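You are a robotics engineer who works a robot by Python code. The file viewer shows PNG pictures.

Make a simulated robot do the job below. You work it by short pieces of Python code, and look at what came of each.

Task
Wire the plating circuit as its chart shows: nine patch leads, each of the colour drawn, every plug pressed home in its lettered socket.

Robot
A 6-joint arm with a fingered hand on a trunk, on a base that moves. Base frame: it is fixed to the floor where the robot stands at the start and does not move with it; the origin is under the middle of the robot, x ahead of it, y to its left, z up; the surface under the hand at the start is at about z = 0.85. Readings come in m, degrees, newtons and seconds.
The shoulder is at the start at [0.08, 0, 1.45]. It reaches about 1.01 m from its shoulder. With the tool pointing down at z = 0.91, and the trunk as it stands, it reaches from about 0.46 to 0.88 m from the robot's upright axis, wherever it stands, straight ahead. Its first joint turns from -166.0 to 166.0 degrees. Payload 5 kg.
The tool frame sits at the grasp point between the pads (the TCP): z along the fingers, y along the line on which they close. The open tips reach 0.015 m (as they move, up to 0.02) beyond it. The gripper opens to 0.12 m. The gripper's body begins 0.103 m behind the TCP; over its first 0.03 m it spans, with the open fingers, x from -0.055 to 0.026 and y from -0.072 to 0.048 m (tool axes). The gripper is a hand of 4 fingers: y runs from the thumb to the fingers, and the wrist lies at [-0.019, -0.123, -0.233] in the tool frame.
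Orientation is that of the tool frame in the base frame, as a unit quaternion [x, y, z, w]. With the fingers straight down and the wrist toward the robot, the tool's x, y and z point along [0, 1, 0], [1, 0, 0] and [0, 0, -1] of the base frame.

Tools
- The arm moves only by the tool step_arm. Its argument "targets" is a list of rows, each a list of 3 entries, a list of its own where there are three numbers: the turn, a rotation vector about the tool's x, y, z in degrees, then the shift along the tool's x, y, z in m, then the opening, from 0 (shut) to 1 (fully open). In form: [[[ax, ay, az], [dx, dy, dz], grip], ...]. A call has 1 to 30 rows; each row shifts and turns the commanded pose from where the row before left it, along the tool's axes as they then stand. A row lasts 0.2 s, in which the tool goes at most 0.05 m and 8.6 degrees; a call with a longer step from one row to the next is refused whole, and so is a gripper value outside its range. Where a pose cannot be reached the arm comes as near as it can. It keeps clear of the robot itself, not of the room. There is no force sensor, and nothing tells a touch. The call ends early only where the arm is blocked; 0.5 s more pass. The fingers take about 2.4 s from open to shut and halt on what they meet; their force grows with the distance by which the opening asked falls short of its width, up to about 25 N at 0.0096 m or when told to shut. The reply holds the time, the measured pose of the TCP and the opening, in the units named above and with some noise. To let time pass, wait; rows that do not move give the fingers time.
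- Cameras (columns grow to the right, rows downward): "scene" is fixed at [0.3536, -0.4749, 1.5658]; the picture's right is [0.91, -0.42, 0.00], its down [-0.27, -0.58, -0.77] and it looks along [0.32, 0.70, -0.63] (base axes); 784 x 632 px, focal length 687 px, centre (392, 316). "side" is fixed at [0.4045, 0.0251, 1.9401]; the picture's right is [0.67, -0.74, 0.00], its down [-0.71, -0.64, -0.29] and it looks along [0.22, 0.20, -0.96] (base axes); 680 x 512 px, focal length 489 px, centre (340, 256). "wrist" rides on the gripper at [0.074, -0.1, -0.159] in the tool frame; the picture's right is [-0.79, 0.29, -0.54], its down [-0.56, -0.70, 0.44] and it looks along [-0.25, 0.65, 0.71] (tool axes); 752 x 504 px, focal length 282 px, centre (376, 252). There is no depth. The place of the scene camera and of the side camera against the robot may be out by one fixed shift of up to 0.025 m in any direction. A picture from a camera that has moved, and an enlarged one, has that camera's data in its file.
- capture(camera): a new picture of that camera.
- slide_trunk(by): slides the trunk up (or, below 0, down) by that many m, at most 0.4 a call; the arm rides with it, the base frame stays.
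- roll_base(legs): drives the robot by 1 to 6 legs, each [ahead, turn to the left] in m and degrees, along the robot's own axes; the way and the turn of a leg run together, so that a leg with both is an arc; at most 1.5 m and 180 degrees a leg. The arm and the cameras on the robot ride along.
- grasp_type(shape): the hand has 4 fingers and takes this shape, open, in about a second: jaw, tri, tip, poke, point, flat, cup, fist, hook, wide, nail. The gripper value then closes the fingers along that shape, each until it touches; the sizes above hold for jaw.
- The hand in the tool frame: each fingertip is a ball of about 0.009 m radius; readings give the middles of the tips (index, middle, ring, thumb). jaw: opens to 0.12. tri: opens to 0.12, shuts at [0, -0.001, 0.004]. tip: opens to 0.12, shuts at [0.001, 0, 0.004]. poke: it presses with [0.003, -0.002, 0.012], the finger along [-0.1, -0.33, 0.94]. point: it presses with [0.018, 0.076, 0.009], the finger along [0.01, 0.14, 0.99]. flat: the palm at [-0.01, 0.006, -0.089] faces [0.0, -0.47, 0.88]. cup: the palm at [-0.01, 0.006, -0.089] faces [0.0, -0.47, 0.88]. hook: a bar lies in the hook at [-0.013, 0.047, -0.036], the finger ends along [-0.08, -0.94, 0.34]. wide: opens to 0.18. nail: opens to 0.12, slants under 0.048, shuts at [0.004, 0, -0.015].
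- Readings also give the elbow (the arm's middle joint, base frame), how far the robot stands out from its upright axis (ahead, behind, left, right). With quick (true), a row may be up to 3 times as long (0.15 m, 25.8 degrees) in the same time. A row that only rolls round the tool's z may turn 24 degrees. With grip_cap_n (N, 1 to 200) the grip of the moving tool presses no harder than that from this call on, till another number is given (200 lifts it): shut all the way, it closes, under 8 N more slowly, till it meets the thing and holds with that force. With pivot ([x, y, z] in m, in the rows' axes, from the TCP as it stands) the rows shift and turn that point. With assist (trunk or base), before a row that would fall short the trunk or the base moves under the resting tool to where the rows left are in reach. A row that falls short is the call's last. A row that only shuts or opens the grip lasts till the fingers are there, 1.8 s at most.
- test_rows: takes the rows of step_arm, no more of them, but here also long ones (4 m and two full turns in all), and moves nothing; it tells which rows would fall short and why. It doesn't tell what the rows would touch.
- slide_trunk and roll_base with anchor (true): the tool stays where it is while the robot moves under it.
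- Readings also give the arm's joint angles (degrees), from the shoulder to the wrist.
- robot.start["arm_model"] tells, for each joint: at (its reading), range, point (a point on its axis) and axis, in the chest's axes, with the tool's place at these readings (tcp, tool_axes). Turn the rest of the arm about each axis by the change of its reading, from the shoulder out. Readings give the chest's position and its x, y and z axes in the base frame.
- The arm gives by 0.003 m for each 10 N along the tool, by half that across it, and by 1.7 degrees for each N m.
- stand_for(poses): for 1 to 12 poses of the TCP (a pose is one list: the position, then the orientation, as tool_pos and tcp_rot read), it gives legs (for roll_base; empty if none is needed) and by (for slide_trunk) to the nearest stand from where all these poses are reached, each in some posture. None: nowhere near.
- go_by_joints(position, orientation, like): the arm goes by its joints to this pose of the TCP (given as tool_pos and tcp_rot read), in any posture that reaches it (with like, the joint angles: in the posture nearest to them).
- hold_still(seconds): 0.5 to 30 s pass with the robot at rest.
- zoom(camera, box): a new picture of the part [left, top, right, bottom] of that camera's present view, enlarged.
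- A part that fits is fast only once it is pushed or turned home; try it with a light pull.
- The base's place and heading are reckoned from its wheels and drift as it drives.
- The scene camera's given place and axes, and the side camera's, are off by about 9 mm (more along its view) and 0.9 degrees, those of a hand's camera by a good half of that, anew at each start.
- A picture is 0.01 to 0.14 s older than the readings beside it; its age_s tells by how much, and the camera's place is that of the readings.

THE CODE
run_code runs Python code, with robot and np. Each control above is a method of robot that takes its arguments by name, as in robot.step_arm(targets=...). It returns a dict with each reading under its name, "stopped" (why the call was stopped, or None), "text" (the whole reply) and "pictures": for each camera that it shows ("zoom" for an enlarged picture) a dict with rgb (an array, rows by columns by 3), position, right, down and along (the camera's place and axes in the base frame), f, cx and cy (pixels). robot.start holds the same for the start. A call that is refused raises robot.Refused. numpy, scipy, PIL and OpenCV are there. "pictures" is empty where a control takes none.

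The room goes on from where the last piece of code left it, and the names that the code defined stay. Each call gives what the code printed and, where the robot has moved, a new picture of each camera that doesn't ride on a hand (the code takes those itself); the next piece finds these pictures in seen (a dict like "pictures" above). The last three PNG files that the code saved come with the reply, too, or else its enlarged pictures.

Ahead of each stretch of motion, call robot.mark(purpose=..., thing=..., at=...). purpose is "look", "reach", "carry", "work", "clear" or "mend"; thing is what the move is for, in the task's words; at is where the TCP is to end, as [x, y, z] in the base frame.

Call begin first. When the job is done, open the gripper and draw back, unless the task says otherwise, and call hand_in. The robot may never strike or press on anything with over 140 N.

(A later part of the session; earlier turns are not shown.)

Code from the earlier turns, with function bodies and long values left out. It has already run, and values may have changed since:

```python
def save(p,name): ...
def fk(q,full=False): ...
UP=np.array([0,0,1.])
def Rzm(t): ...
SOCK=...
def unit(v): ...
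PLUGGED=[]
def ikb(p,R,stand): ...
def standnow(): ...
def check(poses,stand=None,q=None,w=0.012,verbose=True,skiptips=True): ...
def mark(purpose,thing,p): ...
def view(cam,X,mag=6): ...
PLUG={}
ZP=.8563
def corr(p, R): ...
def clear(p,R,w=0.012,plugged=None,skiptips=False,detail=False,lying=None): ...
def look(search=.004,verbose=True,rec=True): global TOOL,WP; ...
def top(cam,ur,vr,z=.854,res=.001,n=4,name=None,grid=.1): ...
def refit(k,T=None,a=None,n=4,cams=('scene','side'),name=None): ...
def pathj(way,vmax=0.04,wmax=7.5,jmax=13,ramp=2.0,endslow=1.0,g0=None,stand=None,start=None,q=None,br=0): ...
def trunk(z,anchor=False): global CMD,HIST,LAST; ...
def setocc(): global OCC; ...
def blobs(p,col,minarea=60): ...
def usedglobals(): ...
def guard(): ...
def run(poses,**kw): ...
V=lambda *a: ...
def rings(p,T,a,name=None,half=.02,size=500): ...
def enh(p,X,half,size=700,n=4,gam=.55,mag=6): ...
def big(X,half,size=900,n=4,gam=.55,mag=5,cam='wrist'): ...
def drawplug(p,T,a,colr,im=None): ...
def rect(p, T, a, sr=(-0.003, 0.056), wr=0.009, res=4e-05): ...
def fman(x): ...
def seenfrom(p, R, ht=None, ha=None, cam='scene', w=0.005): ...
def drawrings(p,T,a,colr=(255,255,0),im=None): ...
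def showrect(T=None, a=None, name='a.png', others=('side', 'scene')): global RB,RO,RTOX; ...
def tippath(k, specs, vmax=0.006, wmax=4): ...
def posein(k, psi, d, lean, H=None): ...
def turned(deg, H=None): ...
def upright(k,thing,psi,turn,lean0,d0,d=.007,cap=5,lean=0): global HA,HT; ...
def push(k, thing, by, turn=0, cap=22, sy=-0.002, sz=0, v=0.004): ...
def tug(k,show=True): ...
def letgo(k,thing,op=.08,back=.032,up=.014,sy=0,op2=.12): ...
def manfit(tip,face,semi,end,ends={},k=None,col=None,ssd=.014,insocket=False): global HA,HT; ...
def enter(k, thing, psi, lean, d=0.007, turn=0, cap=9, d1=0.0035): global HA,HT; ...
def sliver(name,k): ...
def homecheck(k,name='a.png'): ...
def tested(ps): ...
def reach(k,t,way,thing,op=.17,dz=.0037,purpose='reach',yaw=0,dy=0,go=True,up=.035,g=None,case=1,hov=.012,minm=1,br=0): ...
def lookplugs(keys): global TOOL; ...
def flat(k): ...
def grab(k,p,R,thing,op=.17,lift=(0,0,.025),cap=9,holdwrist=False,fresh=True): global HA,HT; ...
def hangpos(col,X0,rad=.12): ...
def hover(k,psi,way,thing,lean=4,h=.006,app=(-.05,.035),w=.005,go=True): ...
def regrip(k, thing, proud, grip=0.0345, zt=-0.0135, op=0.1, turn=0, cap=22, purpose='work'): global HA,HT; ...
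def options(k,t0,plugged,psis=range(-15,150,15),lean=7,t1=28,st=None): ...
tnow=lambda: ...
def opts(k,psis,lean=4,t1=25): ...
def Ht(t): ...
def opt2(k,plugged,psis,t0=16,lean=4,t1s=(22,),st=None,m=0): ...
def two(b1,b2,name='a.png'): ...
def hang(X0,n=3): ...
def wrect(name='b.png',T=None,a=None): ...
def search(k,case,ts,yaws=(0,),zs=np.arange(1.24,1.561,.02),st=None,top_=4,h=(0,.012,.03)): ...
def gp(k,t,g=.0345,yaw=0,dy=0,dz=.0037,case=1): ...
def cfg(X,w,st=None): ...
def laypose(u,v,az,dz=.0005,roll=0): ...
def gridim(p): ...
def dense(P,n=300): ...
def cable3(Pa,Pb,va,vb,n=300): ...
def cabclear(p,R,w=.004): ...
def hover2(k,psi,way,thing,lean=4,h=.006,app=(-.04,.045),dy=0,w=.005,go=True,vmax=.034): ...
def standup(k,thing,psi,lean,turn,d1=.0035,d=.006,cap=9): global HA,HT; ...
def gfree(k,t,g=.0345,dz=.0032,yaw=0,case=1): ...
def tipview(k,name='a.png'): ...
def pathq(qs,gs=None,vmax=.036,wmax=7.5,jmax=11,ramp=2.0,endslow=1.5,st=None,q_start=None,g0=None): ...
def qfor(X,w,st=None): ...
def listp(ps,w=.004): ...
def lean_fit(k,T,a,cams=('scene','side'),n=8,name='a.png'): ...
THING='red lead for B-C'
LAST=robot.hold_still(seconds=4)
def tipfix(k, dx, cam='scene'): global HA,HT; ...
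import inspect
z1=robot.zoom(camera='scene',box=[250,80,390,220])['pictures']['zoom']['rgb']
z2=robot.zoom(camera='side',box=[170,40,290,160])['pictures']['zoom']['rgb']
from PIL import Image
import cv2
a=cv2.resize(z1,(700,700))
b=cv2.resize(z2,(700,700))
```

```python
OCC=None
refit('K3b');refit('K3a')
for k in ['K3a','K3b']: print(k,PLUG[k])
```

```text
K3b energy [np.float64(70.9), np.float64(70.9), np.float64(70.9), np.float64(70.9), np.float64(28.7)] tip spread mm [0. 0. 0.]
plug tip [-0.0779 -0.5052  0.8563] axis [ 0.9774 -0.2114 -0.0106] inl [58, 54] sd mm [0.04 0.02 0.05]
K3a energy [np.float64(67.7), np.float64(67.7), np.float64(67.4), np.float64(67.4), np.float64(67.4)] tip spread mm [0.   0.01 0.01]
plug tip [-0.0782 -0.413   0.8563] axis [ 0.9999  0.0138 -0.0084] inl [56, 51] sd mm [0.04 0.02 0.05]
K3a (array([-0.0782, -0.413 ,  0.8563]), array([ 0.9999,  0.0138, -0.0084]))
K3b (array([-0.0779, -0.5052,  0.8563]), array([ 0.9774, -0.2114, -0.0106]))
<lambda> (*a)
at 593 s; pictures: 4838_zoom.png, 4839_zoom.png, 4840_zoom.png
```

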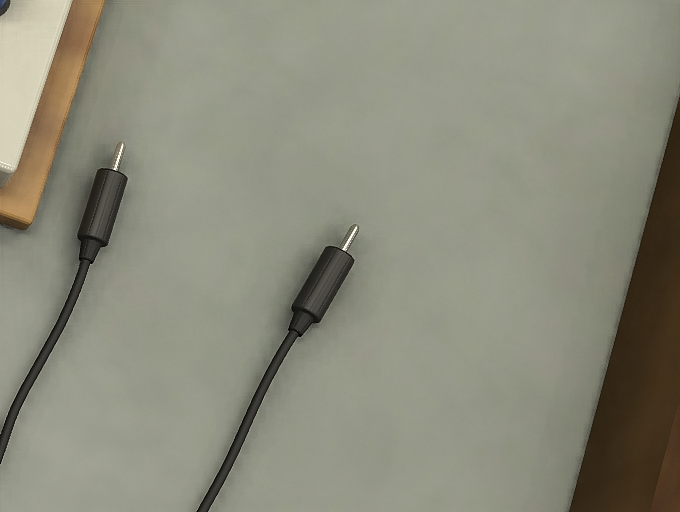

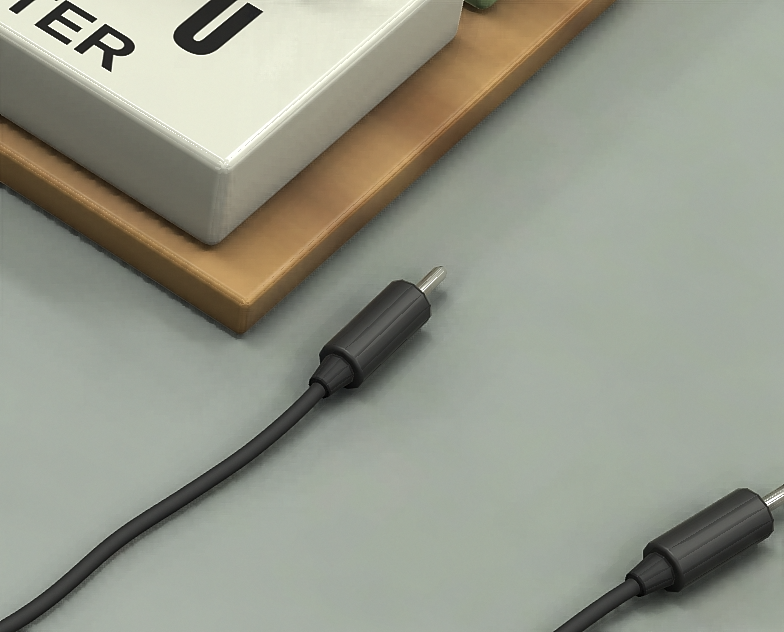

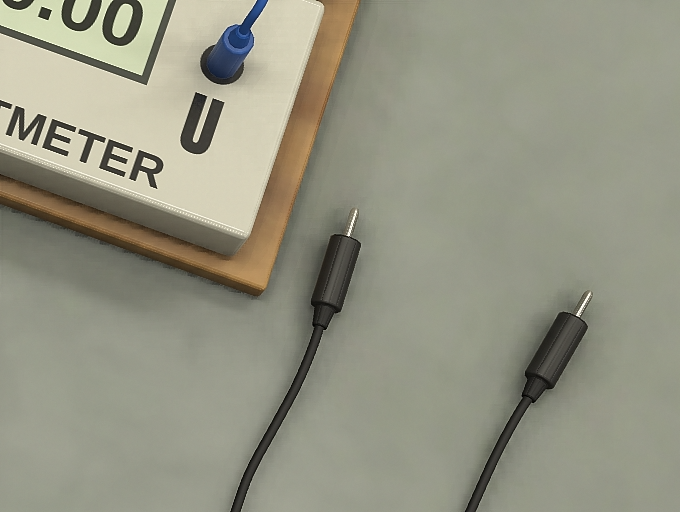

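```python
print(standnow())
search('K3b',1,[19],zs=np.arange(1.28,1.47,.02),top_=10)
opt2('J',PLUGGED,[40,50,60,70,80,90,100],t0=16,lean=6,t1s=(22,26))
opt2('A',PLUGGED+['J'],[40,50,60,70,80,90,100],t0=16,lean=6,t1s=(22,27))
opt2('A',PLUGGED,[40,50,60,70,80,90,100],t0=16,lean=6,t1s=(22,27))
opt2('J',PLUGGED+['A'],[40,50,60,70,80,90,100],t0=16,lean=6,t1s=(22,26))
```

```text
(np.float64(-0.7379390510197787), np.float64(-0.13886922349541214), np.float64(19.274252237446444), np.float64(1.3380841930176053))
(np.float64(48.3), np.float64(45.9), 19, 0, np.float64(1.46), [46.0, 25.0, 0.0, 63.0, -35.0, -65.0, 90.0], (0.004, 'table', 'thumb'))
(np.float64(45.6), np.float64(43.1), 19, 0, np.float64(1.44), [46.0, 24.0, 0.0, 67.0, -34.0, -68.0, 88.0], (0.004, 'table', 'thumb'))
(np.float64(42.8), np.float64(40.3), 19, 0, np.float64(1.42), [46.0, 24.0, 0.0, 71.0, -33.0, -71.0, 86.0], (0.004, 'table', 'thumb'))
(np.float64(40.0), np.float64(37.6), 19, 0, np.float64(1.4), [46.0, 24.0, 0.0, 74.0, -33.0, -73.0, 84.0], (0.004, 'table', 'thumb'))
(np.float64(37.3), np.float64(34.9), 19, 0, np.float64(1.38), [46.0, 24.0, 0.0, 77.0, -32.0, -76.0, 82.0], (0.004, 'table', 'thumb'))
(np.float64(34.7), np.float64(32.3), 19, 0, np.float64(1.36), [46.0, 25.0, 0.0, 80.0, -32.0, -79.0, 81.0], (0.004, 'table', 'thumb'))
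(np.float64(32.1), np.float64(29.8), 19, 0, np.float64(1.34), [46.0, 25.0, 0.0, 83.0, -31.0, -81.0, 79.0], (0.004, 'table', 'thumb'))
(np.float64(29.5), np.float64(27.3), 19, 0, np.float64(1.32), [46.0, 26.0, 0.0, 85.0, -31.0, -84.0, 77.0], (0.004, 'table', 'thumb'))
(np.float64(27.0), np.float64(24.8), 19, 0, np.float64(1.3), [46.0, 27.0, 0.0, 87.0, -31.0, -86.0, 76.0], (0.004, 'table', 'thumb'))
(np.float64(24.6), np.float64(22.4), 19, 0, np.float64(1.28), [46.0, 28.0, 0.0, 89.0, -31.0, -89.0, 74.0], (0.004, 'table', 'thumb'))
== J with LKRUSHTPNMGFEDCB
40 22 (0.0363, 'lamp', 'thumb') (0.0256, 'table', 'cam') 124-138 124-136
40 26 (0.0363, 'lamp', 'thumb') (0.0344, 'board', 'thumb') 124-138 124-138
50 22 (0.0306, 'lamp', 'thumb') (0.0256, 'table', 'cam') 124-144 124-142
50 26 (0.0306, 'lamp', 'thumb') (0.0318, 'lamp', 'thumb') 124-144 124-144
60 22 (0.0249, 'lamp', 'thumb') (0.0256, 'table', 'cam') 124-148 124-146
60 26 (0.0249, 'lamp', 'thumb') (0.0257, 'lamp', 'thumb') 124-148 124-148
70 22 (0.0194, 'lamp', 'thumb') (0.0201, 'lamp', 'thumb') 124-150 124-150
70 26 (0.0194, 'lamp', 'thumb') (0.0197, 'lamp', 'thumb') 124-150 124-150
80 22 (0.0145, 'lamp', 'thumb') (0.0143, 'lamp', 'thumb') 124-152 124-152
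80 26 (0.0145, 'lamp', 'thumb') (0.014, 'lamp', 'thumb') 124-152 124-152
90 22 (0.0106, 'lamp', 'thumb') (0.0093, 'lamp', 'thumb') 124-148 124-148
90 26 (0.0106, 'lamp', 'thumb') (0.0091, 'lamp', 'thumb') 124-148 124-152
100 22 (0.0083, 'lamp', 'thumb') (0.0048, 'lamp', 'thumb') 124-154 124-152
100 26 (0.0083, 'lamp', 'thumb') (0.0045, 'lamp', 'thumb') 124-154 124-154
== A with LKRUSHTPNMGFEDCBJ
40 22 (0.0269, 'pJ', 'thumb') (0.0201, 'board', 'cam') - -
40 27 (0.0269, 'pJ', 'thumb') (0.0248, 'pJ', 'thumb') - -
50 22 (0.0203, 'pJ', 'thumb') (0.0141, 'pJ', 'thumb') 124-130 124-128
50 27 (0.0203, 'pJ', 'thumb') (0.0169, 'pJ', 'thumb') 124-130 124-130
60 22 (0.0142, 'pJ', 'palm') (0.0054, 'pJ', 'thumb') 124-136 124-134
60 27 (0.0142, 'pJ', 'palm') (0.0104, 'pJ', 'thumb') 124-136 124-136
70 27 (0.0071, 'pJ', 'palm') (0.0034, 'pJ', 'palm') 124-140 124-140
80 27 (0.0045, 'pJ', 'palm') (0.0003, 'pJ', 'palm') 124-142 124-142
90 27 (0.0014, 'mod', 'cam') (-0.0004, 'pJ', 'palm') 124-142 124-142
100 27 (-0.0008, 'mod', 'cam') (0.0007, 'pJ', 'palm') 124-140 124-142
== A with LKRUSHTPNMGFEDCB
40 22 (0.0299, 'board', 'cam') (0.0201, 'board', 'cam') - -
40 27 (0.0299, 'board', 'cam') (0.0327, 'board', 'cam') - -
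50 22 (0.0222, 'mod', 'cam') (0.0204, 'board', 'cam') 124-130 124-128
50 27 (0.0222, 'mod', 'cam') (0.033, 'board', 'cam') 124-130 124-130
60 22 (0.031, 'board', 'cam') (0.0216, 'board', 'cam') 124-136 124-134
60 27 (0.031, 'board', 'cam') (0.0339, 'board', 'cam') 124-136 124-136
70 22 (0.0198, 'mod', 'cam') (0.0189, 'board', 'cam') 124-140 124-138
70 27 (0.0198, 'mod', 'cam') (0.0318, 'board', 'cam') 124-140 124-140
80 22 (0.0112, 'mod', 'cam') (0.0084, 'mod', 'cam') 124-142 124-142
80 27 (0.0112, 'mod', 'cam') (0.0282, 'board', 'cam') 124-142 124-142
90 27 (0.0014, 'mod', 'cam') (0.004, 'mod', 'cam') 124-142 124-142
100 27 (-0.0008, 'mod', 'cam') (0.0013, 'mod', 'cam') 124-140 124-142
== J with LKRUSHTPNMGFEDCBA
40 22 (0.0363, 'lamp', 'thumb') (0.0256, 'table', 'cam') 124-138 124-136
40 26 (0.0363, 'lamp', 'thumb') (0.0344, 'board', 'thumb') 124-138 124-138
50 22 (0.0306, 'lamp', 'thumb') (0.0256, 'table', 'cam') 124-144 124-142
50 26 (0.0306, 'lamp', 'thumb') (0.0318, 'lamp', 'thumb') 124-144 124-144
60 22 (0.0249, 'lamp', 'thumb') (0.0256, 'table', 'cam') 124-148 124-146
60 26 (0.0249, 'lamp', 'thumb') (0.0257, 'lamp', 'thumb') 124-148 124-148
70 22 (0.0194, 'lamp', 'thumb') (0.0201, 'lamp', 'thumb') 124-150 124-150
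70 26 (0.0194, 'lamp', 'thumb') (0.0197, 'lamp', 'thumb') 124-150 124-150
80 22 (0.0145, 'lamp', 'thumb') (0.0143, 'lamp', 'thumb') 124-152 124-152
80 26 (0.0145, 'lamp', 'thumb') (0.014, 'lamp', 'thumb') 124-152 124-152
90 22 (0.0106, 'lamp', 'thumb') (0.0093, 'lamp', 'thumb') 124-148 124-148
90 26 (0.0106, 'lamp', 'thumb') (0.0091, 'lamp', 'thumb') 124-148 124-152
100 22 (0.0083, 'lamp', 'thumb') (0.0048, 'lamp', 'thumb') 124-154 124-152
100 26 (0.0083, 'lamp', 'thumb') (0.0045, 'lamp', 'thumb') 124-154 124-154
at 593 s; pictures: none, as the robot has not moved
```

```python
import linecache
print(reach.__code__.co_filename, hover2.__code__.co_filename, standup.__code__.co_filename)
ks=[k for k in linecache.cache.keys() if not k.startswith('/usr') and 'site-packages' not in k]
print(len(ks),ks[-8:])
```

```text
code126 code238 code242
315 ['code306', 'code307', 'code308', 'code309', 'code310', 'code311', 'code312', 'code313']
at 593 s; pictures: none, as the robot has not moved
```

```python
src={i:''.join(linecache.cache['code%d'%i][2]) for i in range(1,316) if 'code%d'%i in linecache.cache}
st=standnow()
for z in (1.28,1.30,1.32,1.34):
    s_=tuple(st[:3])+(z,)
    for psi in (55,60,65,70):
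        a=posein('A',psi,.003,7,Ht(17));b=posein('A',psi,.0165,0,Ht(28))
        qa=ikb(*a,s_);qb=ikb(*b,s_)
        if qa and qb: print(z,psi,np.round(np.degrees(qa[0])),np.round(np.degrees(qb[0])),'elbow',np.round(Rzm(np.radians(st[2]))@fk(qb[0],True)[2][2]+V(st[0],st[1],z),3), clear(*a,.004),[c for c in clear(*b,.004,detail=True) if c[1]!='mod' or c[2] not in('index','thumb')][0])
s44=tuple(st[:3])+(1.44,)
for X in (V(-.17,-.44,1.315),V(-.24,-.3,1.315),V(-.24,-.14,1.315),V(-.24,.1,1.315),V(-.216,.33,1.312)):
    for w in ([97,-55,30],[100,-80,22]): cfg(X,w,s44)
for az in (100,120,145,165):
    a=V(np.cos(np.radians(az)),np.sin(np.radians(az)),0);PLUG['tmp']=(V(-.22,.375,ZP)+a*.0345,a);print(az);search('tmp',1,[19],zs=np.array([1.3,1.34]),top_=2)
PLUG.pop('tmp')
```

```text
1.28 55 [-24.  49.   0.  44. -60. -44.  -8.] [-24.  49.   0.  45. -55. -44. -10.] elbow [-0.419  0.115  1.043] (0.0224, 'mod', 'thumb') (0.0346, 'board', 'thumb')
1.28 60 [-23.  46.   0.  51. -53. -40. -17.] [-23.  46.   0.  51. -47. -41. -19.] elbow [-0.424  0.101  1.026] (0.0224, 'mod', 'thumb') (0.0346, 'board', 'thumb')
1.28 65 [-22.  44.   0.  55. -44. -37. -27.] [-21.  44.   0.  55. -39. -38. -29.] elbow [-0.427  0.088  1.012] (0.0224, 'mod', 'thumb') (0.0346, 'board', 'thumb')
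1.28 70 [-20.  42.   0.  59. -35. -34. -37.] [-20.  42.   0.  59. -29. -36. -39.] elbow [-0.429  0.076  1.003] (0.0224, 'mod', 'thumb') (0.0345, 'board', 'cam')
1.3 55 [-24.  50.   0.  40. -63. -42.  -3.] [-24.  50.   0.  40. -58. -42.  -5.] elbow [-0.418  0.117  1.066] (0.0224, 'mod', 'thumb') (0.0346, 'board', 'thumb')
1.3 60 [-23.  46.   0.  47. -56. -38. -13.] [-23.  46.   0.  47. -50. -38. -15.] elbow [-0.424  0.101  1.046] (0.0224, 'mod', 'thumb') (0.0346, 'board', 'thumb')
1.3 65 [-22.  43.   0.  52. -47. -35. -23.] [-21.  44.   0.  52. -42. -35. -25.] elbow [-0.427  0.088  1.032] (0.0224, 'mod', 'thumb') (0.0346, 'board', 'thumb')
1.3 70 [-20.  41.   0.  56. -38. -32. -34.] [-20.  42.   0.  56. -32. -33. -36.] elbow [-0.429  0.076  1.022] (0.0224, 'mod', 'thumb') (0.0345, 'board', 'cam')
1.32 55 [-24.  51.   0.  35. -68. -40.   3.] [-24.  51.   0.  35. -63. -39.   1.] elbow [-0.415  0.119  1.092] (0.0224, 'mod', 'thumb') (0.0346, 'board', 'thumb')
1.32 60 [-23.  47.   0.  43. -60. -36.  -8.] [-23.  47.   0.  43. -54. -36. -10.] elbow [-0.422  0.103  1.069] (0.0224, 'mod', 'thumb') (0.0346, 'board', 'thumb')
1.32 65 [-22.  44.   0.  49. -52. -32. -18.] [-21.  44.   0.  48. -45. -33. -21.] elbow [-0.427  0.088  1.053] (0.0224, 'mod', 'thumb') (0.0346, 'board', 'thumb')
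1.32 70 [-20.  41.   0.  53. -41. -29. -30.] [-20.  42.   0.  52. -35. -30. -33.] elbow [-0.429  0.076  1.042] (0.0224, 'mod', 'thumb') (0.0345, 'board', 'cam')
1.34 55 [-24.  53.   0.  27. -75. -38.  11.] [-24.  53.   0.  27. -69. -37.   9.] elbow [-0.409  0.125  1.124] (0.0224, 'mod', 'thumb') (0.0346, 'board', 'thumb')
1.34 60 [-23.  48.   0.  38. -66. -34.  -1.] [-23.  48.   0.  38. -60. -34.  -4.] elbow [-0.419  0.105  1.094] (0.0224, 'mod', 'thumb') (0.0346, 'board', 'thumb')
1.34 65 [-22.  44.   0.  44. -57. -30. -12.] [-21.  44.   0.  44. -50. -30. -16.] elbow [-0.425  0.09   1.076] (0.0224, 'mod', 'thumb') (0.0346, 'board', 'thumb')
1.34 70 [-20.  42.   0.  49. -46. -26. -24.] [-20.  42.   0.  48. -39. -27. -28.] elbow [-0.428  0.077  1.064] (0.0224, 'mod', 'thumb') (0.0345, 'board', 'cam')
[-0.17  -0.44   1.315] [ 75.  17.   0. 103.  97. -55.  30.] marg 44 pin az 109 el 80 z [0.65 0.66 0.38] y [ 0.67 -0.73  0.11] cam [-0.2  -0.05 -0.  ]
[-0.17  -0.44   1.315] [ 78.  31.   0.  87. 100. -80.  22.] marg 35 pin az 101 el 66 z [0.43 0.89 0.13] y [ 0.87 -0.45  0.21] cam [-0.17 -0.1   0.03]
[-0.24  -0.3    1.315] [ 72.  -1.   0. 125.  97. -55.  30.] marg 22 pin az 116 el 75 z [0.6  0.72 0.36] y [ 0.7  -0.68  0.19] cam [-0.19 -0.06 -0.01]
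[-0.24  -0.3    1.315] [ 76.  15.   0. 115. 100. -80.  22.] marg 32 pin az 109 el 55 z [0.39 0.92 0.02] y [ 0.85 -0.37  0.37] cam [-0.17 -0.1   0.03]
[-0.24  -0.14   1.315] [ 55.  -7.   0. 131.  97. -55.  30.] marg 16 pin az 134 el 75 z [0.36 0.86 0.36] y [ 0.88 -0.44  0.19] cam [-0.17 -0.11 -0.01]
[-0.24  -0.14   1.315] [ 59.  10.   0. 123. 100. -80.  22.] marg 24 pin az 126 el 52 z [ 0.11  0.99 -0.  ] y [ 0.91 -0.1   0.41] cam [-0.14 -0.14  0.03]
[-0.24   0.1    1.315] [ 21.   1.   0. 123.  97. -55.  30.] marg 24 pin az 168 el 75 z [-0.18  0.91  0.36] y [0.97 0.12 0.19] cam [-0.08 -0.19 -0.01]
[-0.24   0.1    1.315] [ 25.  16.   0. 113. 100. -80.  22.] marg 34 pin az 160 el 56 z [-0.47  0.88  0.03] y [0.83 0.43 0.36] cam [-0.03 -0.2   0.03]
[-0.216  0.33   1.312] [ -5.  21.   0.  96.  97. -55.  30.] marg 51 pin az -176 el 82 z [-0.52  0.76  0.38] y [0.84 0.53 0.07] cam [ 0.01 -0.2  -0.  ]
[-0.216  0.33   1.312] [ -2.  36.   0.  78. 100. -80.  22.] marg 35 pin az 176 el 70 z [-0.79  0.58  0.18] y [0.61 0.78 0.14] cam [ 0.07 -0.19  0.03]
100
(np.float64(41.7), np.float64(39.0), 19, 0, np.float64(1.34), [-29.0, 20.0, 0.0, 91.0, -10.0, -71.0, 44.0], (0.004, 'table', 'thumb'))
(np.float64(35.7), np.float64(33.1), 19, 0, np.float64(1.3), [-29.0, 22.0, 0.0, 96.0, -10.0, -77.0, 43.0], (0.004, 'table', 'thumb'))
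120
(np.float64(43.0), np.float64(40.3), 19, 0, np.float64(1.34), [-23.0, 21.0, 0.0, 89.0, 8.0, -70.0, 19.0], (0.004, 'table', 'thumb'))
(np.float64(37.1), np.float64(34.5), 19, 0, np.float64(1.3), [-23.0, 23.0, 0.0, 93.0, 8.0, -76.0, 19.0], (0.004, 'table', 'thumb'))
145
(np.float64(38.0), np.float64(35.6), 19, 0, np.float64(1.34), [-17.0, 28.0, 0.0, 79.0, 27.0, -75.0, -11.0], (0.004, 'table', 'thumb'))
(np.float64(32.8), np.float64(30.5), 19, 0, np.float64(1.3), [-17.0, 29.0, 0.0, 84.0, 26.0, -81.0, -9.0], (0.004, 'table', 'thumb'))
165
(np.float64(31.6), np.float64(29.4), 19, 0, np.float64(1.34), [-15.0, 35.0, 0.0, 66.0, 36.0, -82.0, -33.0], (0.004, 'table', 'thumb'))
(np.float64(26.8), np.float64(24.8), 19, 0, np.float64(1.3), [-15.0, 36.0, 0.0, 71.0, 36.0, -87.0, -29.0], (0.004, 'table', 'thumb'))
at 593 s; pictures: none, as the robot has not moved
```

```python
THING='black lead for J-A'
OCC=None;a_=top('scene',(-.36,.0),(-.6,.45),res=.0008,grid=.05);b_=top('side',(-.36,.0),(-.6,.45),res=.0008,grid=.05)
Image.fromarray(np.vstack([a_,b_]) if a_.shape[1]>a_.shape[0] else np.hstack([a_,b_])).save('b.png')
p,R=gp('K3b',19,.0345,0,0,dz=.0032)
mark('reach',THING,p)
trunk(1.44)
way=[(V(-.10,.17,1.05),None,.15),(V(-.19,-.2,1.04),None,.17)]
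p,R,ps=reach('K3b',19,way,THING,g=.0345,op=.17,go=False,up=.045,hov=.015);listp(ps,.02)
```

```text
trunk 1.4413 None at [0.0415 0.2373 1.0445] err mm [0.6 0.2 0.1] deg [-0.06 -0.   -0.03]
rows 27 margin 9 maxdq 10 elbow z 1.03 clear (0.0193, 'table', 'thumb', 26) q_end [ 46.  24.   0.  70. -33. -70.  87.]
grasp clear [(0.0043, 'table', 'thumb'), (0.0253, 'K3a', 'thumb'), (0.0518, 'board', 'thumb')] marg 47
0 [0.031 0.236 1.044] [-20  34   0  70 -51 -51 -15] az 101 el -87 (0.111, 'pK', 'thumb')
1 [0.002 0.229 1.046] [-21  28   0  79 -50 -52 -12] az 82 el -82 (0.1048, 'pK', 'thumb')
2 [-0.035  0.215  1.048] [-22  21   0  89 -49 -52  -8] az 79 el -75 (0.1066, 'pK', 'thumb')
3 [-0.069  0.197  1.049] [-23  15   0  98 -49 -54  -4] az 79 el -69 (0.1162, 'pK', 'thumb')
4 [-0.098  0.172  1.05 ] [-22  10   0 105 -48 -55   2] az 80 el -62 (0.1249, 'pL', 'thumb')
5 [-0.117  0.142  1.05 ] [-21   6   0 111 -47 -56   7] az 79 el -56 (0.1351, 'pL', 'thumb')
6 [-0.133  0.106  1.049] [-19   2   0 117 -46 -57  12] az 78 el -50 (0.1427, 'zinc', 'thumb')
7 [-0.146  0.069  1.049] [-16  -2   0 121 -45 -58  16] az 75 el -45 (0.1504, 'zinc', 'index')
8 [-0.156  0.031  1.048] [-13  -5   0 124 -44 -59  20] az 72 el -41 (0.1551, 'pM', 'index')
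9 [-0.166 -0.007  1.047] [ -9  -7   0 127 -43 -60  24] az 68 el -37 (0.1615, 'pN', 'index')
10 [-0.173 -0.045  1.046] [ -5  -9   0 129 -43 -61  28] az 64 el -33 (0.1643, 'pN', 'index')
11 [-0.18  -0.083  1.045] [  0 -11   0 131 -42 -62  32] az 59 el -29 (0.1661, 'cu', 'index')
12 [-0.185 -0.12   1.044] [  4 -11   0 132 -41 -63  36] az 54 el -25 (0.1686, 'cu', 'index')
13 [-0.188 -0.155  1.042] [  9 -12   0 132 -41 -64  40] az 49 el -21 (0.1713, 'pS', 'index')
14 [-0.19  -0.189  1.041] [ 13 -11   0 132 -40 -65  44] az 43 el -18 (0.1727, 'pS', 'index')
15 [-0.189 -0.221  1.038] [ 18 -10   0 131 -39 -66  48] az 38 el -14 (0.1693, 'pT', 'index')
16 [-0.185 -0.255  1.032] [ 22  -8   0 129 -38 -67  51] az 32 el -11 (0.1652, 'mod', 'thumb')
17 [-0.178 -0.291  1.022] [ 27  -5   0 125 -38 -68  55] az 26 el -8 (0.1534, 'mod', 'thumb')
18 [-0.169 -0.327  1.01 ] [ 31  -2   0 121 -37 -69  59] az 21 el -6 (0.1375, 'pU', 'index')
19 [-0.159 -0.362  0.996] [ 35   2   0 116 -36 -70  63] az 15 el -4 (0.1214, 'pU', 'thumb')
20 [-0.148 -0.396  0.98 ] [ 38   6   0 110 -35 -71  67] az 10 el -3 (0.1027, 'mod', 'thumb')
21 [-0.137 -0.429  0.963] [ 41  10   0 102 -34 -72  71] az 4 el -3 (0.0837, 'mod', 'thumb')
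22 [-0.126 -0.46   0.942] [ 43  15   0  94 -33 -73  75] az -1 el -3 (0.0701, 'mod', 'thumb')
23 [-0.115 -0.487  0.916] [ 45  20   0  84 -33 -74  80] az -6 el -5 (0.0689, 'mod', 'thumb')
24 [-0.111 -0.499  0.886] [ 46  24   0  75 -33 -74  84] az -9 el -8 (0.0428, 'table', 'thumb')
25 [-0.111 -0.499  0.866] [ 46  24   0  71 -33 -71  86] az -9 el -8 (0.0226, 'table', 'thumb')
26 [-0.111 -0.499  0.859] [ 46  24   0  70 -33 -70  87] az -9 el -7 (0.015, 'table', 'thumb')
at 595 s; pictures: scene, side, b.png
```

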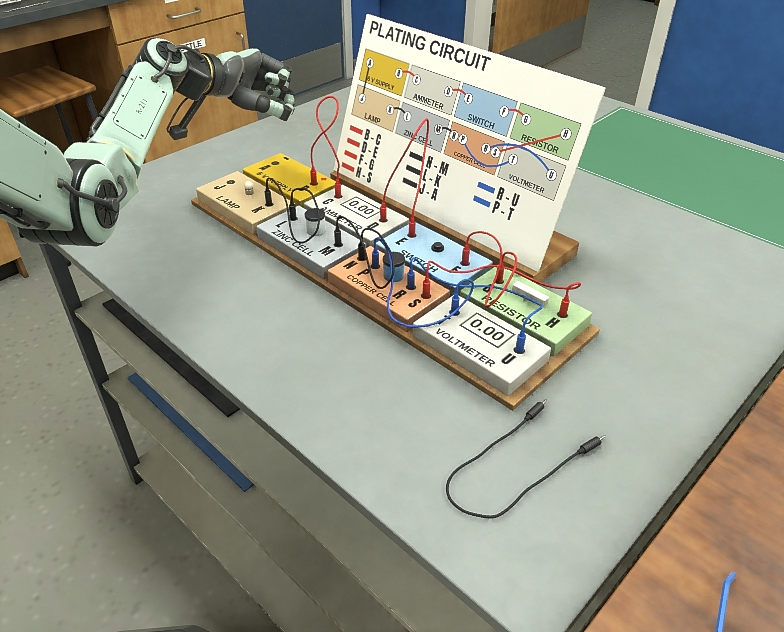

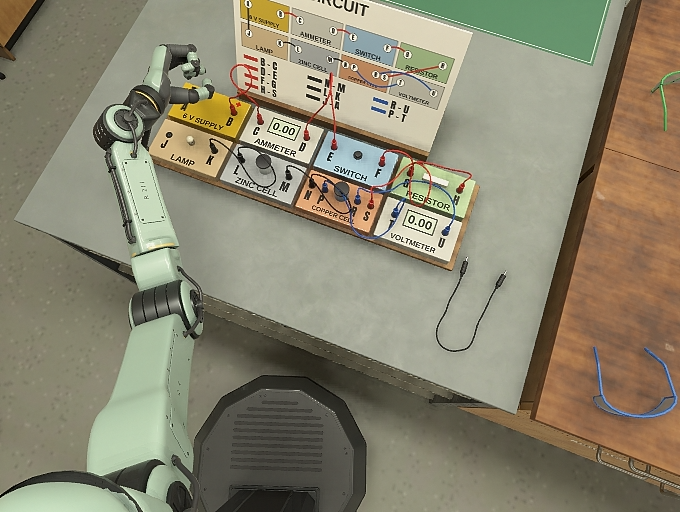

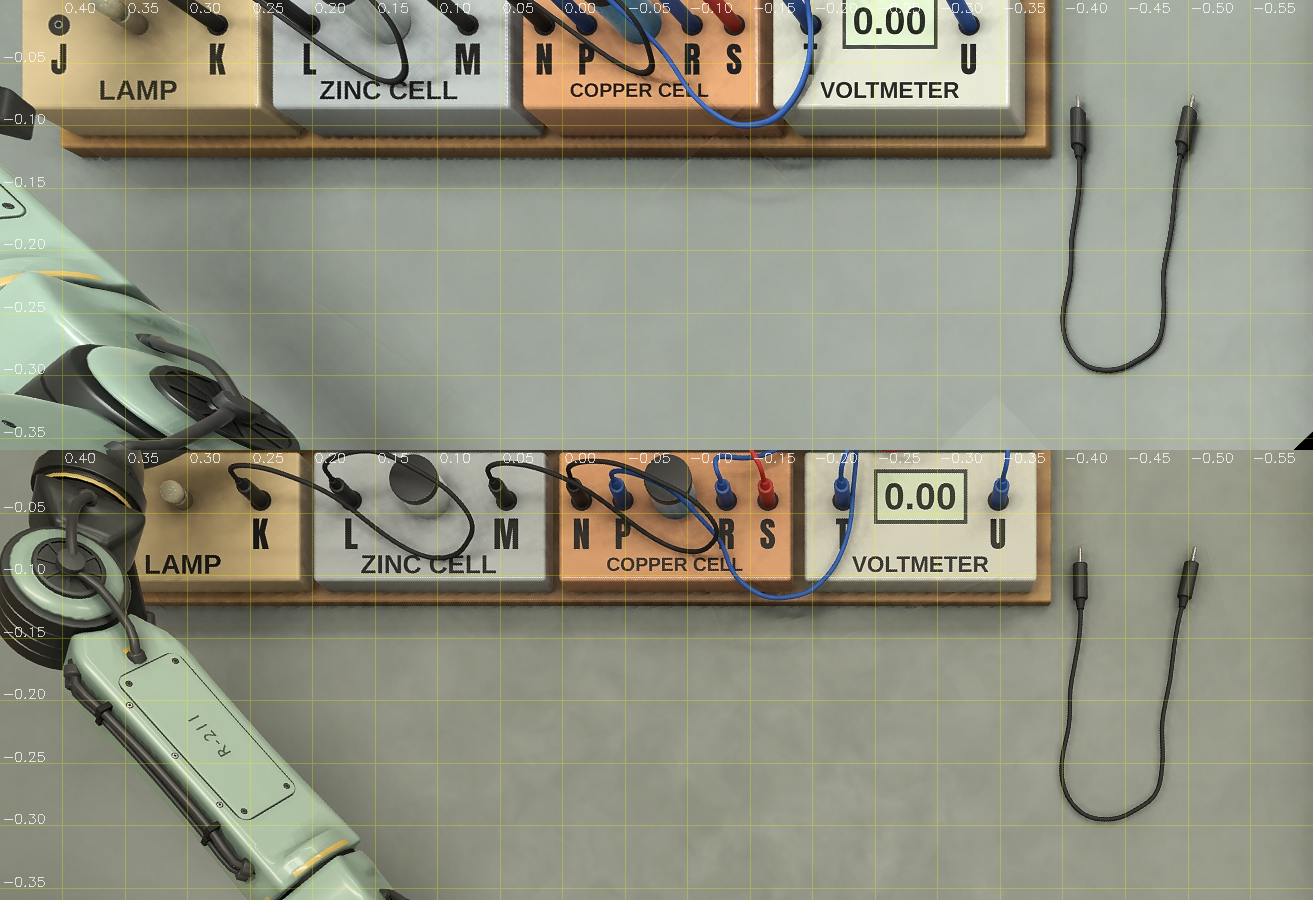

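```python
way=[(V(-.07,.16,1.05),None,.15),(V(-.13,-.22,1.04),None,.17)]
p,R,ps=reach('K3b',19,way,THING,g=.0345,op=.17,go=True,up=.045,hov=.015,minm=6)
look();setocc();refit('K3b',cams=('wrist','scene','side'),name='a.png',n=6);save(WP,'b.png')
```

```text
rows 26 margin 23 maxdq 10 elbow z 1.03 clear (0.0193, 'table', 'thumb', 25) q_end [ 46.  24.   0.  70. -33. -70.  87.]
grasp clear [(0.0043, 'table', 'thumb'), (0.0253, 'K3a', 'thumb'), (0.0518, 'board', 'thumb')] marg 47
t 600.7 at [-0.1095 -0.499   0.8589] err mm [1.  0.2 0.1] deg [0.25 0.13 0.15] grip 0.019 chest z 1.4413
no landmarks
K3b energy [np.float64(26.1), np.float64(26.0), np.float64(26.0), np.float64(26.0), np.float64(26.0)] tip spread mm [0.   0.   0.02]
plug tip [-0.0776 -0.504   0.856 ] axis [ 0.9759 -0.2181 -0.0061] inl [48, 0, 0] sd mm [0.08 0.19 0.33]
at 601 s; pictures: scene, side, a.png, b.png
```

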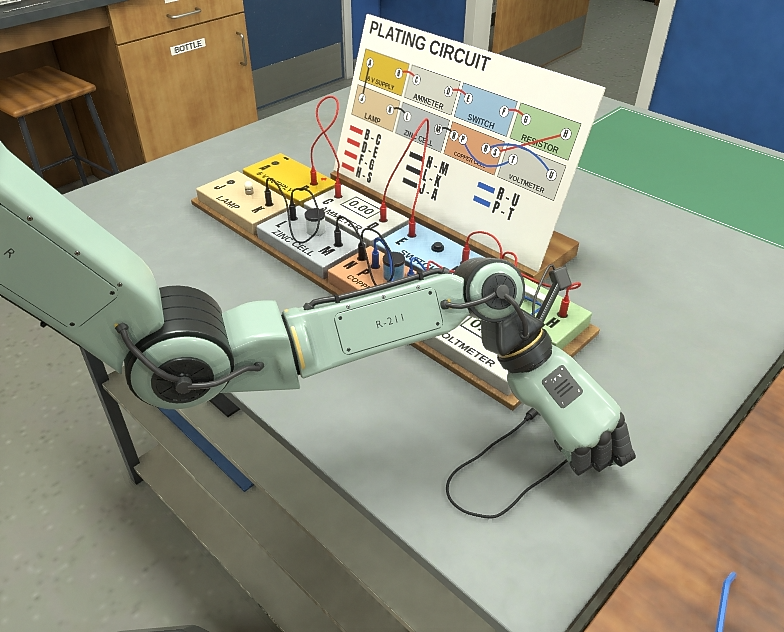

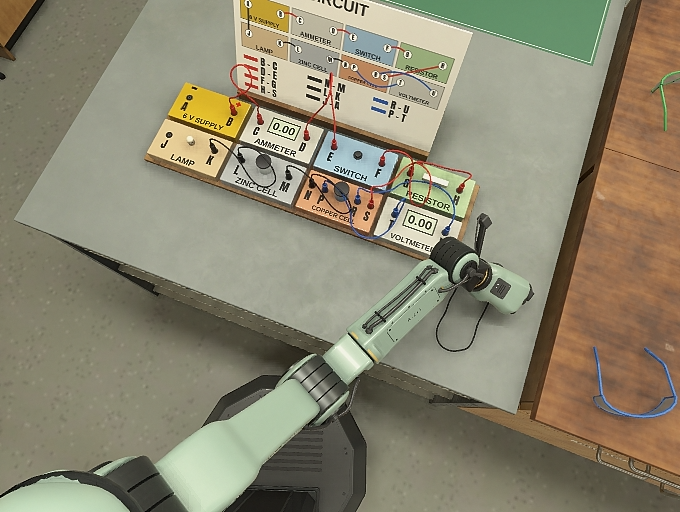

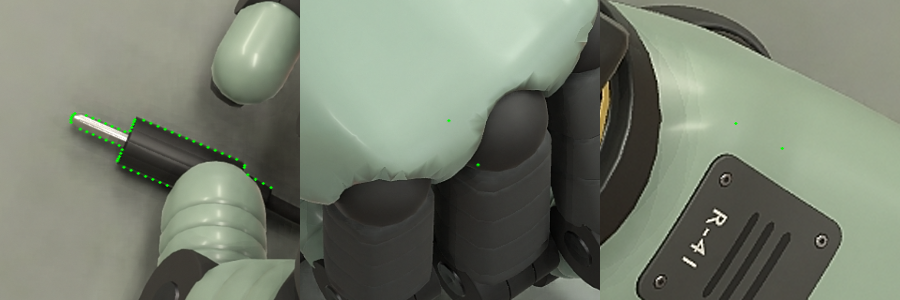

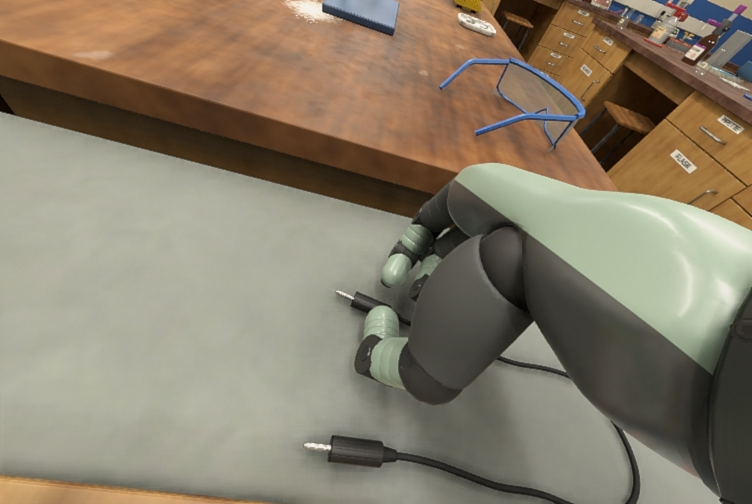

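```python
Kw=PLUG['K3b']
PLUG['K3b']=(V(-0.0779,-0.5052,0.8563),unit(V(0.9774,-0.2114,-0.0106)))
p,R=gp('K3b',19,.0345,0,0,dz=.0032);print('before',corr(p,R)[0])
PLUG['K3b']=Kw;p2,R2=gp('K3b',19,.0345,0,0,dz=.0032);print('wrist only',corr(p2,R2)[0])
PLUG['K3b']=(V(-0.0779,-0.5052,0.8563),unit(V(0.9774,-0.2114,-0.0106)))
lookplugs(['K3b','K3a'])
p,R=gp('K3b',19,.0345,0,0,dz=.0032);print('after',corr(p,R)[0])
```

```text
before [-0.1095 -0.5001  0.8431]
wrist only [-0.1092 -0.4987  0.8431]
by plugs {'K3b': 55, 'K3a': 69} cam shift [-0.08 -0.43  1.87] [-0.01  0.01 -0.  ]
after [-0.1094 -0.4996  0.8412]
at 601 s; pictures: 4890_zoom.png, 4891_zoom.png
```

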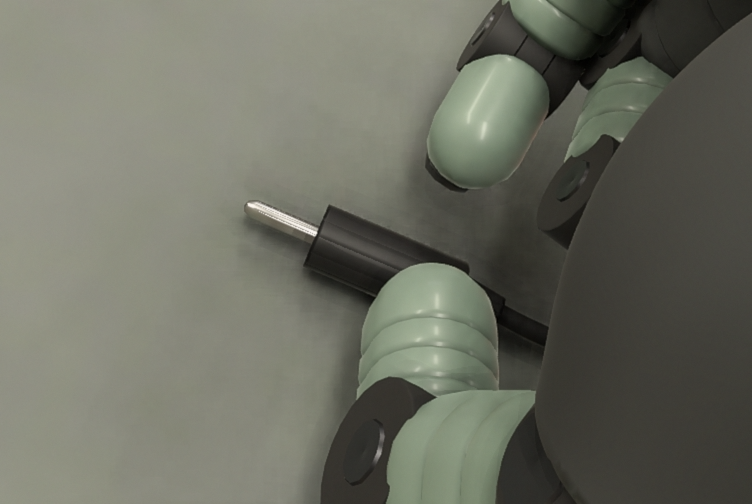

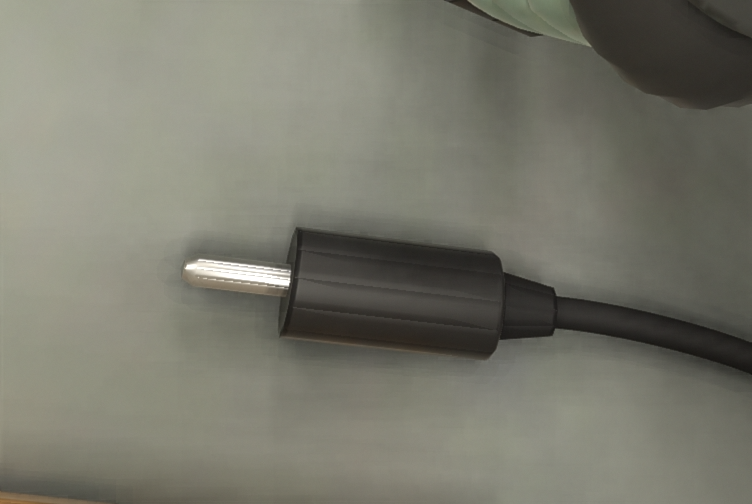

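```python
p,R=gp('K3b',19,.0345,0,0,dz=.0032)
mark('reach',THING,p)
grab('K3b',p,R,THING,op=.17,lift=(-.005,.002,.028),fresh=False)
```

```text
corr mm [ 1.1 -0.5 -2.1]
t 602.6 at [-0.1111 -0.4992  0.8432] err mm [-1.7  0.4  2. ] deg [ 0.09 -0.21  0.03] grip 0.0084 chest z 1.4414
[0.0057, 0.0121, -0.0146] [0.0023, -0.0151, -0.0173] tips z [0.8589 0.8603]
t 604.2 at [-0.1165 -0.4982  0.8698] err mm [-2.2 -0.6  0.6] deg [ 0.09 -0.21  0.03] grip 0.0057 chest z 1.4413
[0.0051, 0.0099, -0.0151] [0.0023, -0.0151, -0.0173]
no landmarks
expected semi px -4 end px {'side': array([192., 788.]), 'scene': array([654., 743.])}
at 604 s; pictures: scene, side, a.png
```

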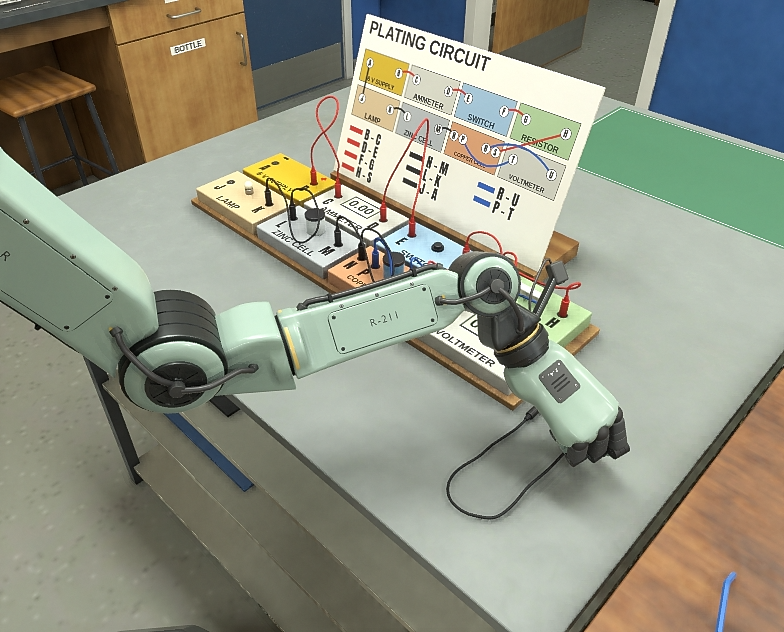

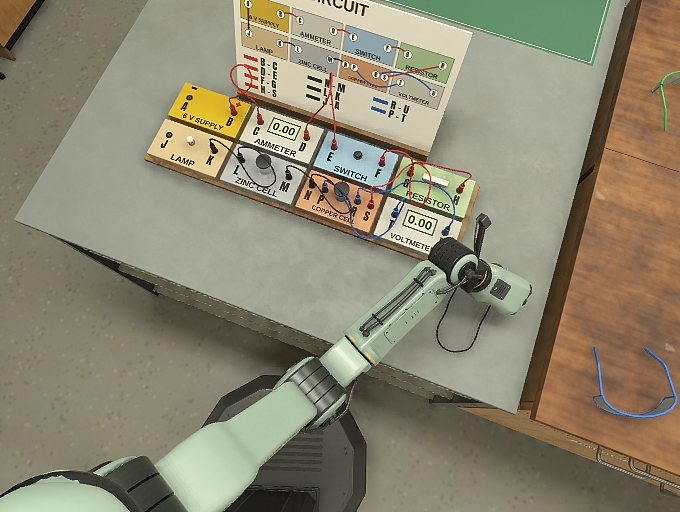

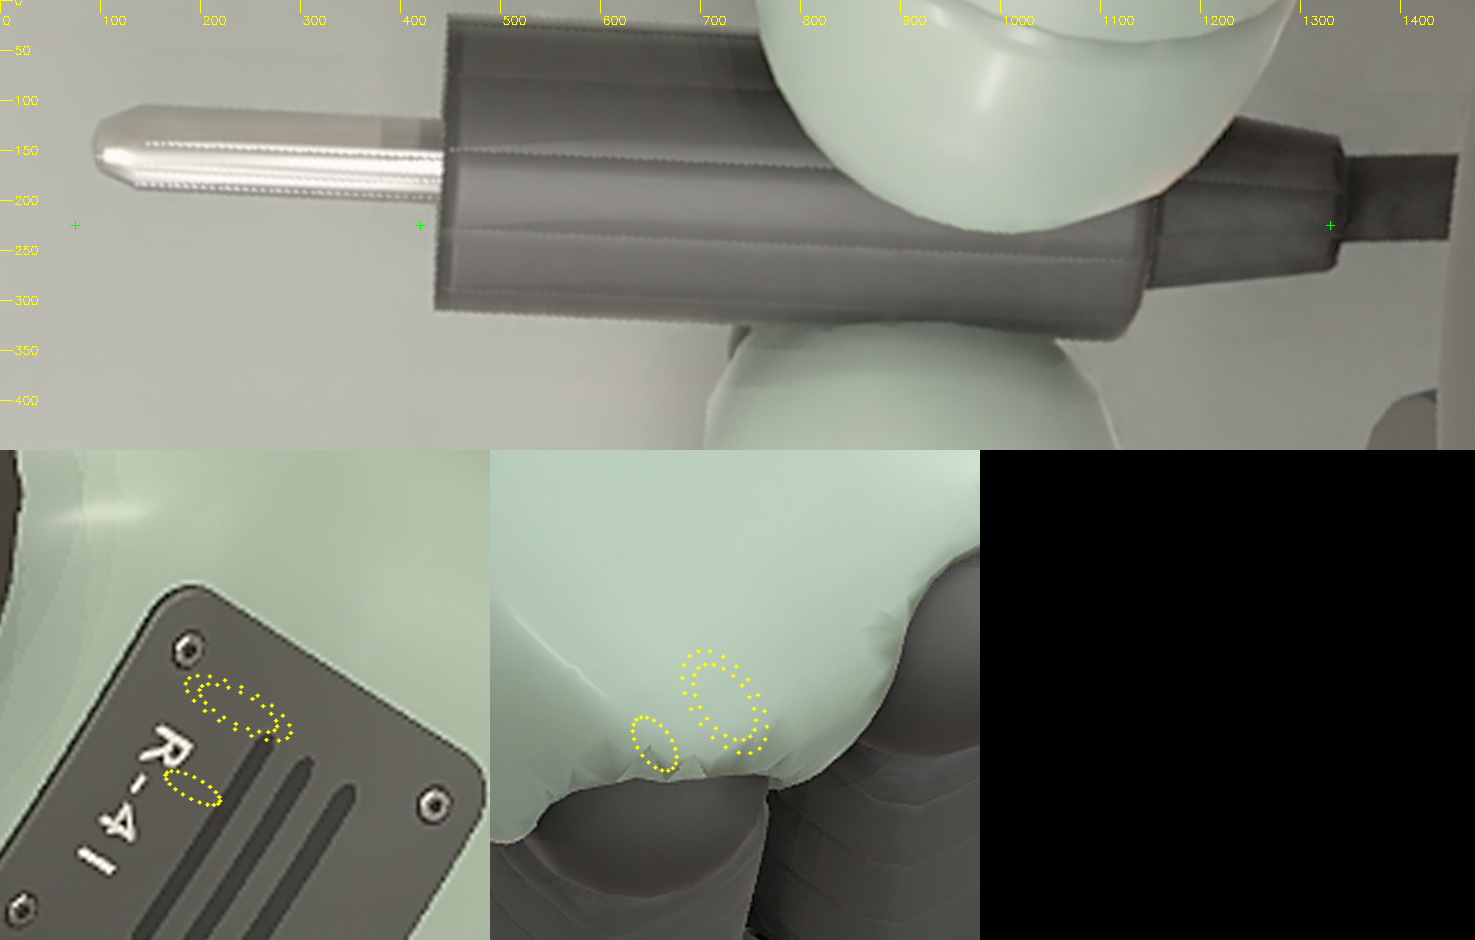

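```python
manfit((93,146),(442,162),-1,(1342,203),{})
PLUG.pop('K3b',None);PLUG.pop('K3a',None)
way=[(V(-.165,-.475,1.0),V(5,-66,85),0),(V(-.205,-.445,1.15),V(70,-52,45),0),(V(-.215,-.43,1.255),V(92,-54,32),0),(V(-.21,-.425,1.315),V(97,-55,30),0)]
ps=pathj(way,vmax=.03,endslow=5);mm,dq,cl,_=check(ps,w=.004);listp(ps);print(tested(ps) if False else '')
```

```text
res max 0.4 [] in hand [ 0.035  -0.0041 -0.0005] [ 0.936  -0.0457  0.3489] t=20.4 tips [12.9 13.3] sd [0.1 0.5 0.7] 
rows 24 margin 33 maxdq 11 elbow z 1.03 clear (0.0354, 'table', 'thumb', 0) q_end [ 78.  11.   0. 110.  97. -55.  30.]
0 [-0.117 -0.497  0.875] [ 46  22   0  76 -32 -71  85] az -10 el 0 (0.031, 'table', 'thumb')
1 [-0.124 -0.494  0.891] [ 48  19   0  82 -28 -71  85] az -10 el 5 (0.0471, 'table', 'index')
2 [-0.133 -0.49   0.913] [ 50  16   0  90 -22 -70  85] az -12 el 12 (0.0623, 'table', 'ring')
3 [-0.142 -0.487  0.935] [ 53  13   0  97 -16 -69  85] az -13 el 18 (0.077, 'table', 'ring')
4 [-0.15  -0.483  0.958] [ 56  10   0 102  -9 -68  85] az -15 el 24 (0.0918, 'table', 'ring')
5 [-0.159 -0.479  0.98 ] [ 59   8   0 106  -2 -67  85] az -17 el 29 (0.1066, 'table', 'ring')
6 [-0.166 -0.474  1.003] [ 61   6   0 110   6 -66  85] az -20 el 34 (0.1212, 'table', 'ring')
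7 [-0.173 -0.47   1.025] [ 65   4   0 112  15 -64  83] az -22 el 40 (0.1367, 'table', 'ring')
8 [-0.18  -0.465  1.048] [ 69   3   0 113  25 -61  77] az -22 el 46 (0.1499, 'bench', 'ring')
9 [-0.187 -0.461  1.069] [ 72   2   0 114  36 -59  70] az -21 el 52 (0.1556, 'bench', 'palm')
10 [-0.193 -0.456  1.091] [ 74   1   0 113  47 -56  62] az -19 el 58 (0.1622, 'bench', 'palm')
11 [-0.198 -0.452  1.114] [ 76   0   0 112  57 -54  54] az -17 el 65 (0.1717, 'bench', 'palm')
12 [-0.204 -0.447  1.14 ] [ 77   0   0 111  67 -52  47] az -15 el 72 (0.186, 'bench', 'palm')
13 [-0.208 -0.442  1.169] [ 78   1   0 111  75 -52  42] az -12 el 78 (0.2043, 'bench', 'palm')
14 [-0.211 -0.438  1.196] [ 79   2   0 111  82 -53  38] az -6 el 83 (0.206, 'bench', 'wrist')
15 [-0.213 -0.434  1.221] [ 79   4   0 110  87 -53  35] az 19 el 87 (0.2063, 'bench', 'wrist')
16 [-0.215 -0.431  1.242] [ 79   5   0 110  90 -54  33] az 95 el 87 (0.2083, 'bench', 'wrist')
17 [-0.215 -0.429  1.261] [ 78   6   0 110  93 -54  32] az 125 el 85 (0.212, 'bench', 'wrist')
18 [-0.214 -0.428  1.278] [ 78   8   0 110  94 -54  31] az 134 el 83 (0.2158, 'bench', 'wrist')
19 [-0.213 -0.427  1.291] [ 78   9   0 110  96 -55  30] az 137 el 82 (0.2196, 'bench', 'wrist')
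20 [-0.212 -0.426  1.301] [ 78  10   0 110  96 -55  30] az 138 el 80 (0.2233, 'bench', 'wrist')
21 [-0.211 -0.425  1.309] [ 78  11   0 110  97 -55  30] az 138 el 80 (0.2264, 'bench', 'wrist')
22 [-0.21  -0.425  1.313] [ 78  11   0 110  97 -55  30] az 138 el 79 (0.2286, 'bench', 'wrist')
23 [-0.21  -0.425  1.315] [ 78  11   0 110  97 -55  30] az 138 el 79 (0.2295, 'bench', 'wrist')
at 604 s; pictures: none, as the robot has not moved
```

```python
assert mm>4 and len(ps)<=30
mark('carry',THING,SOCK['A']+UP*.03);run(ps,grip_cap_n=9);print(LAST['fingertips'][0],LAST['fingertips'][3])
def hang2(X0,n=3,mag=3):
    ims=[]
    for i in range(n):
        ims.append(np.vstack([cv2.resize(view(c,X0,mag)['rgb'],(440,350)) for c in('scene','side')]))
    Image.fromarray(np.hstack(ims)).save('a.png')
hang2(V(-.2,-.435,.9))
```

```text
t 609.3 at [-0.2095 -0.4252  1.3161] err mm [ 0.5 -0.2  1.1] deg [ 0.05 -0.04 -0.  ] grip 0.0036 chest z 1.4413
[0.0054, 0.0106, -0.014] [0.0032, -0.0147, -0.0175]
at 610 s; pictures: scene, side, a.png
```

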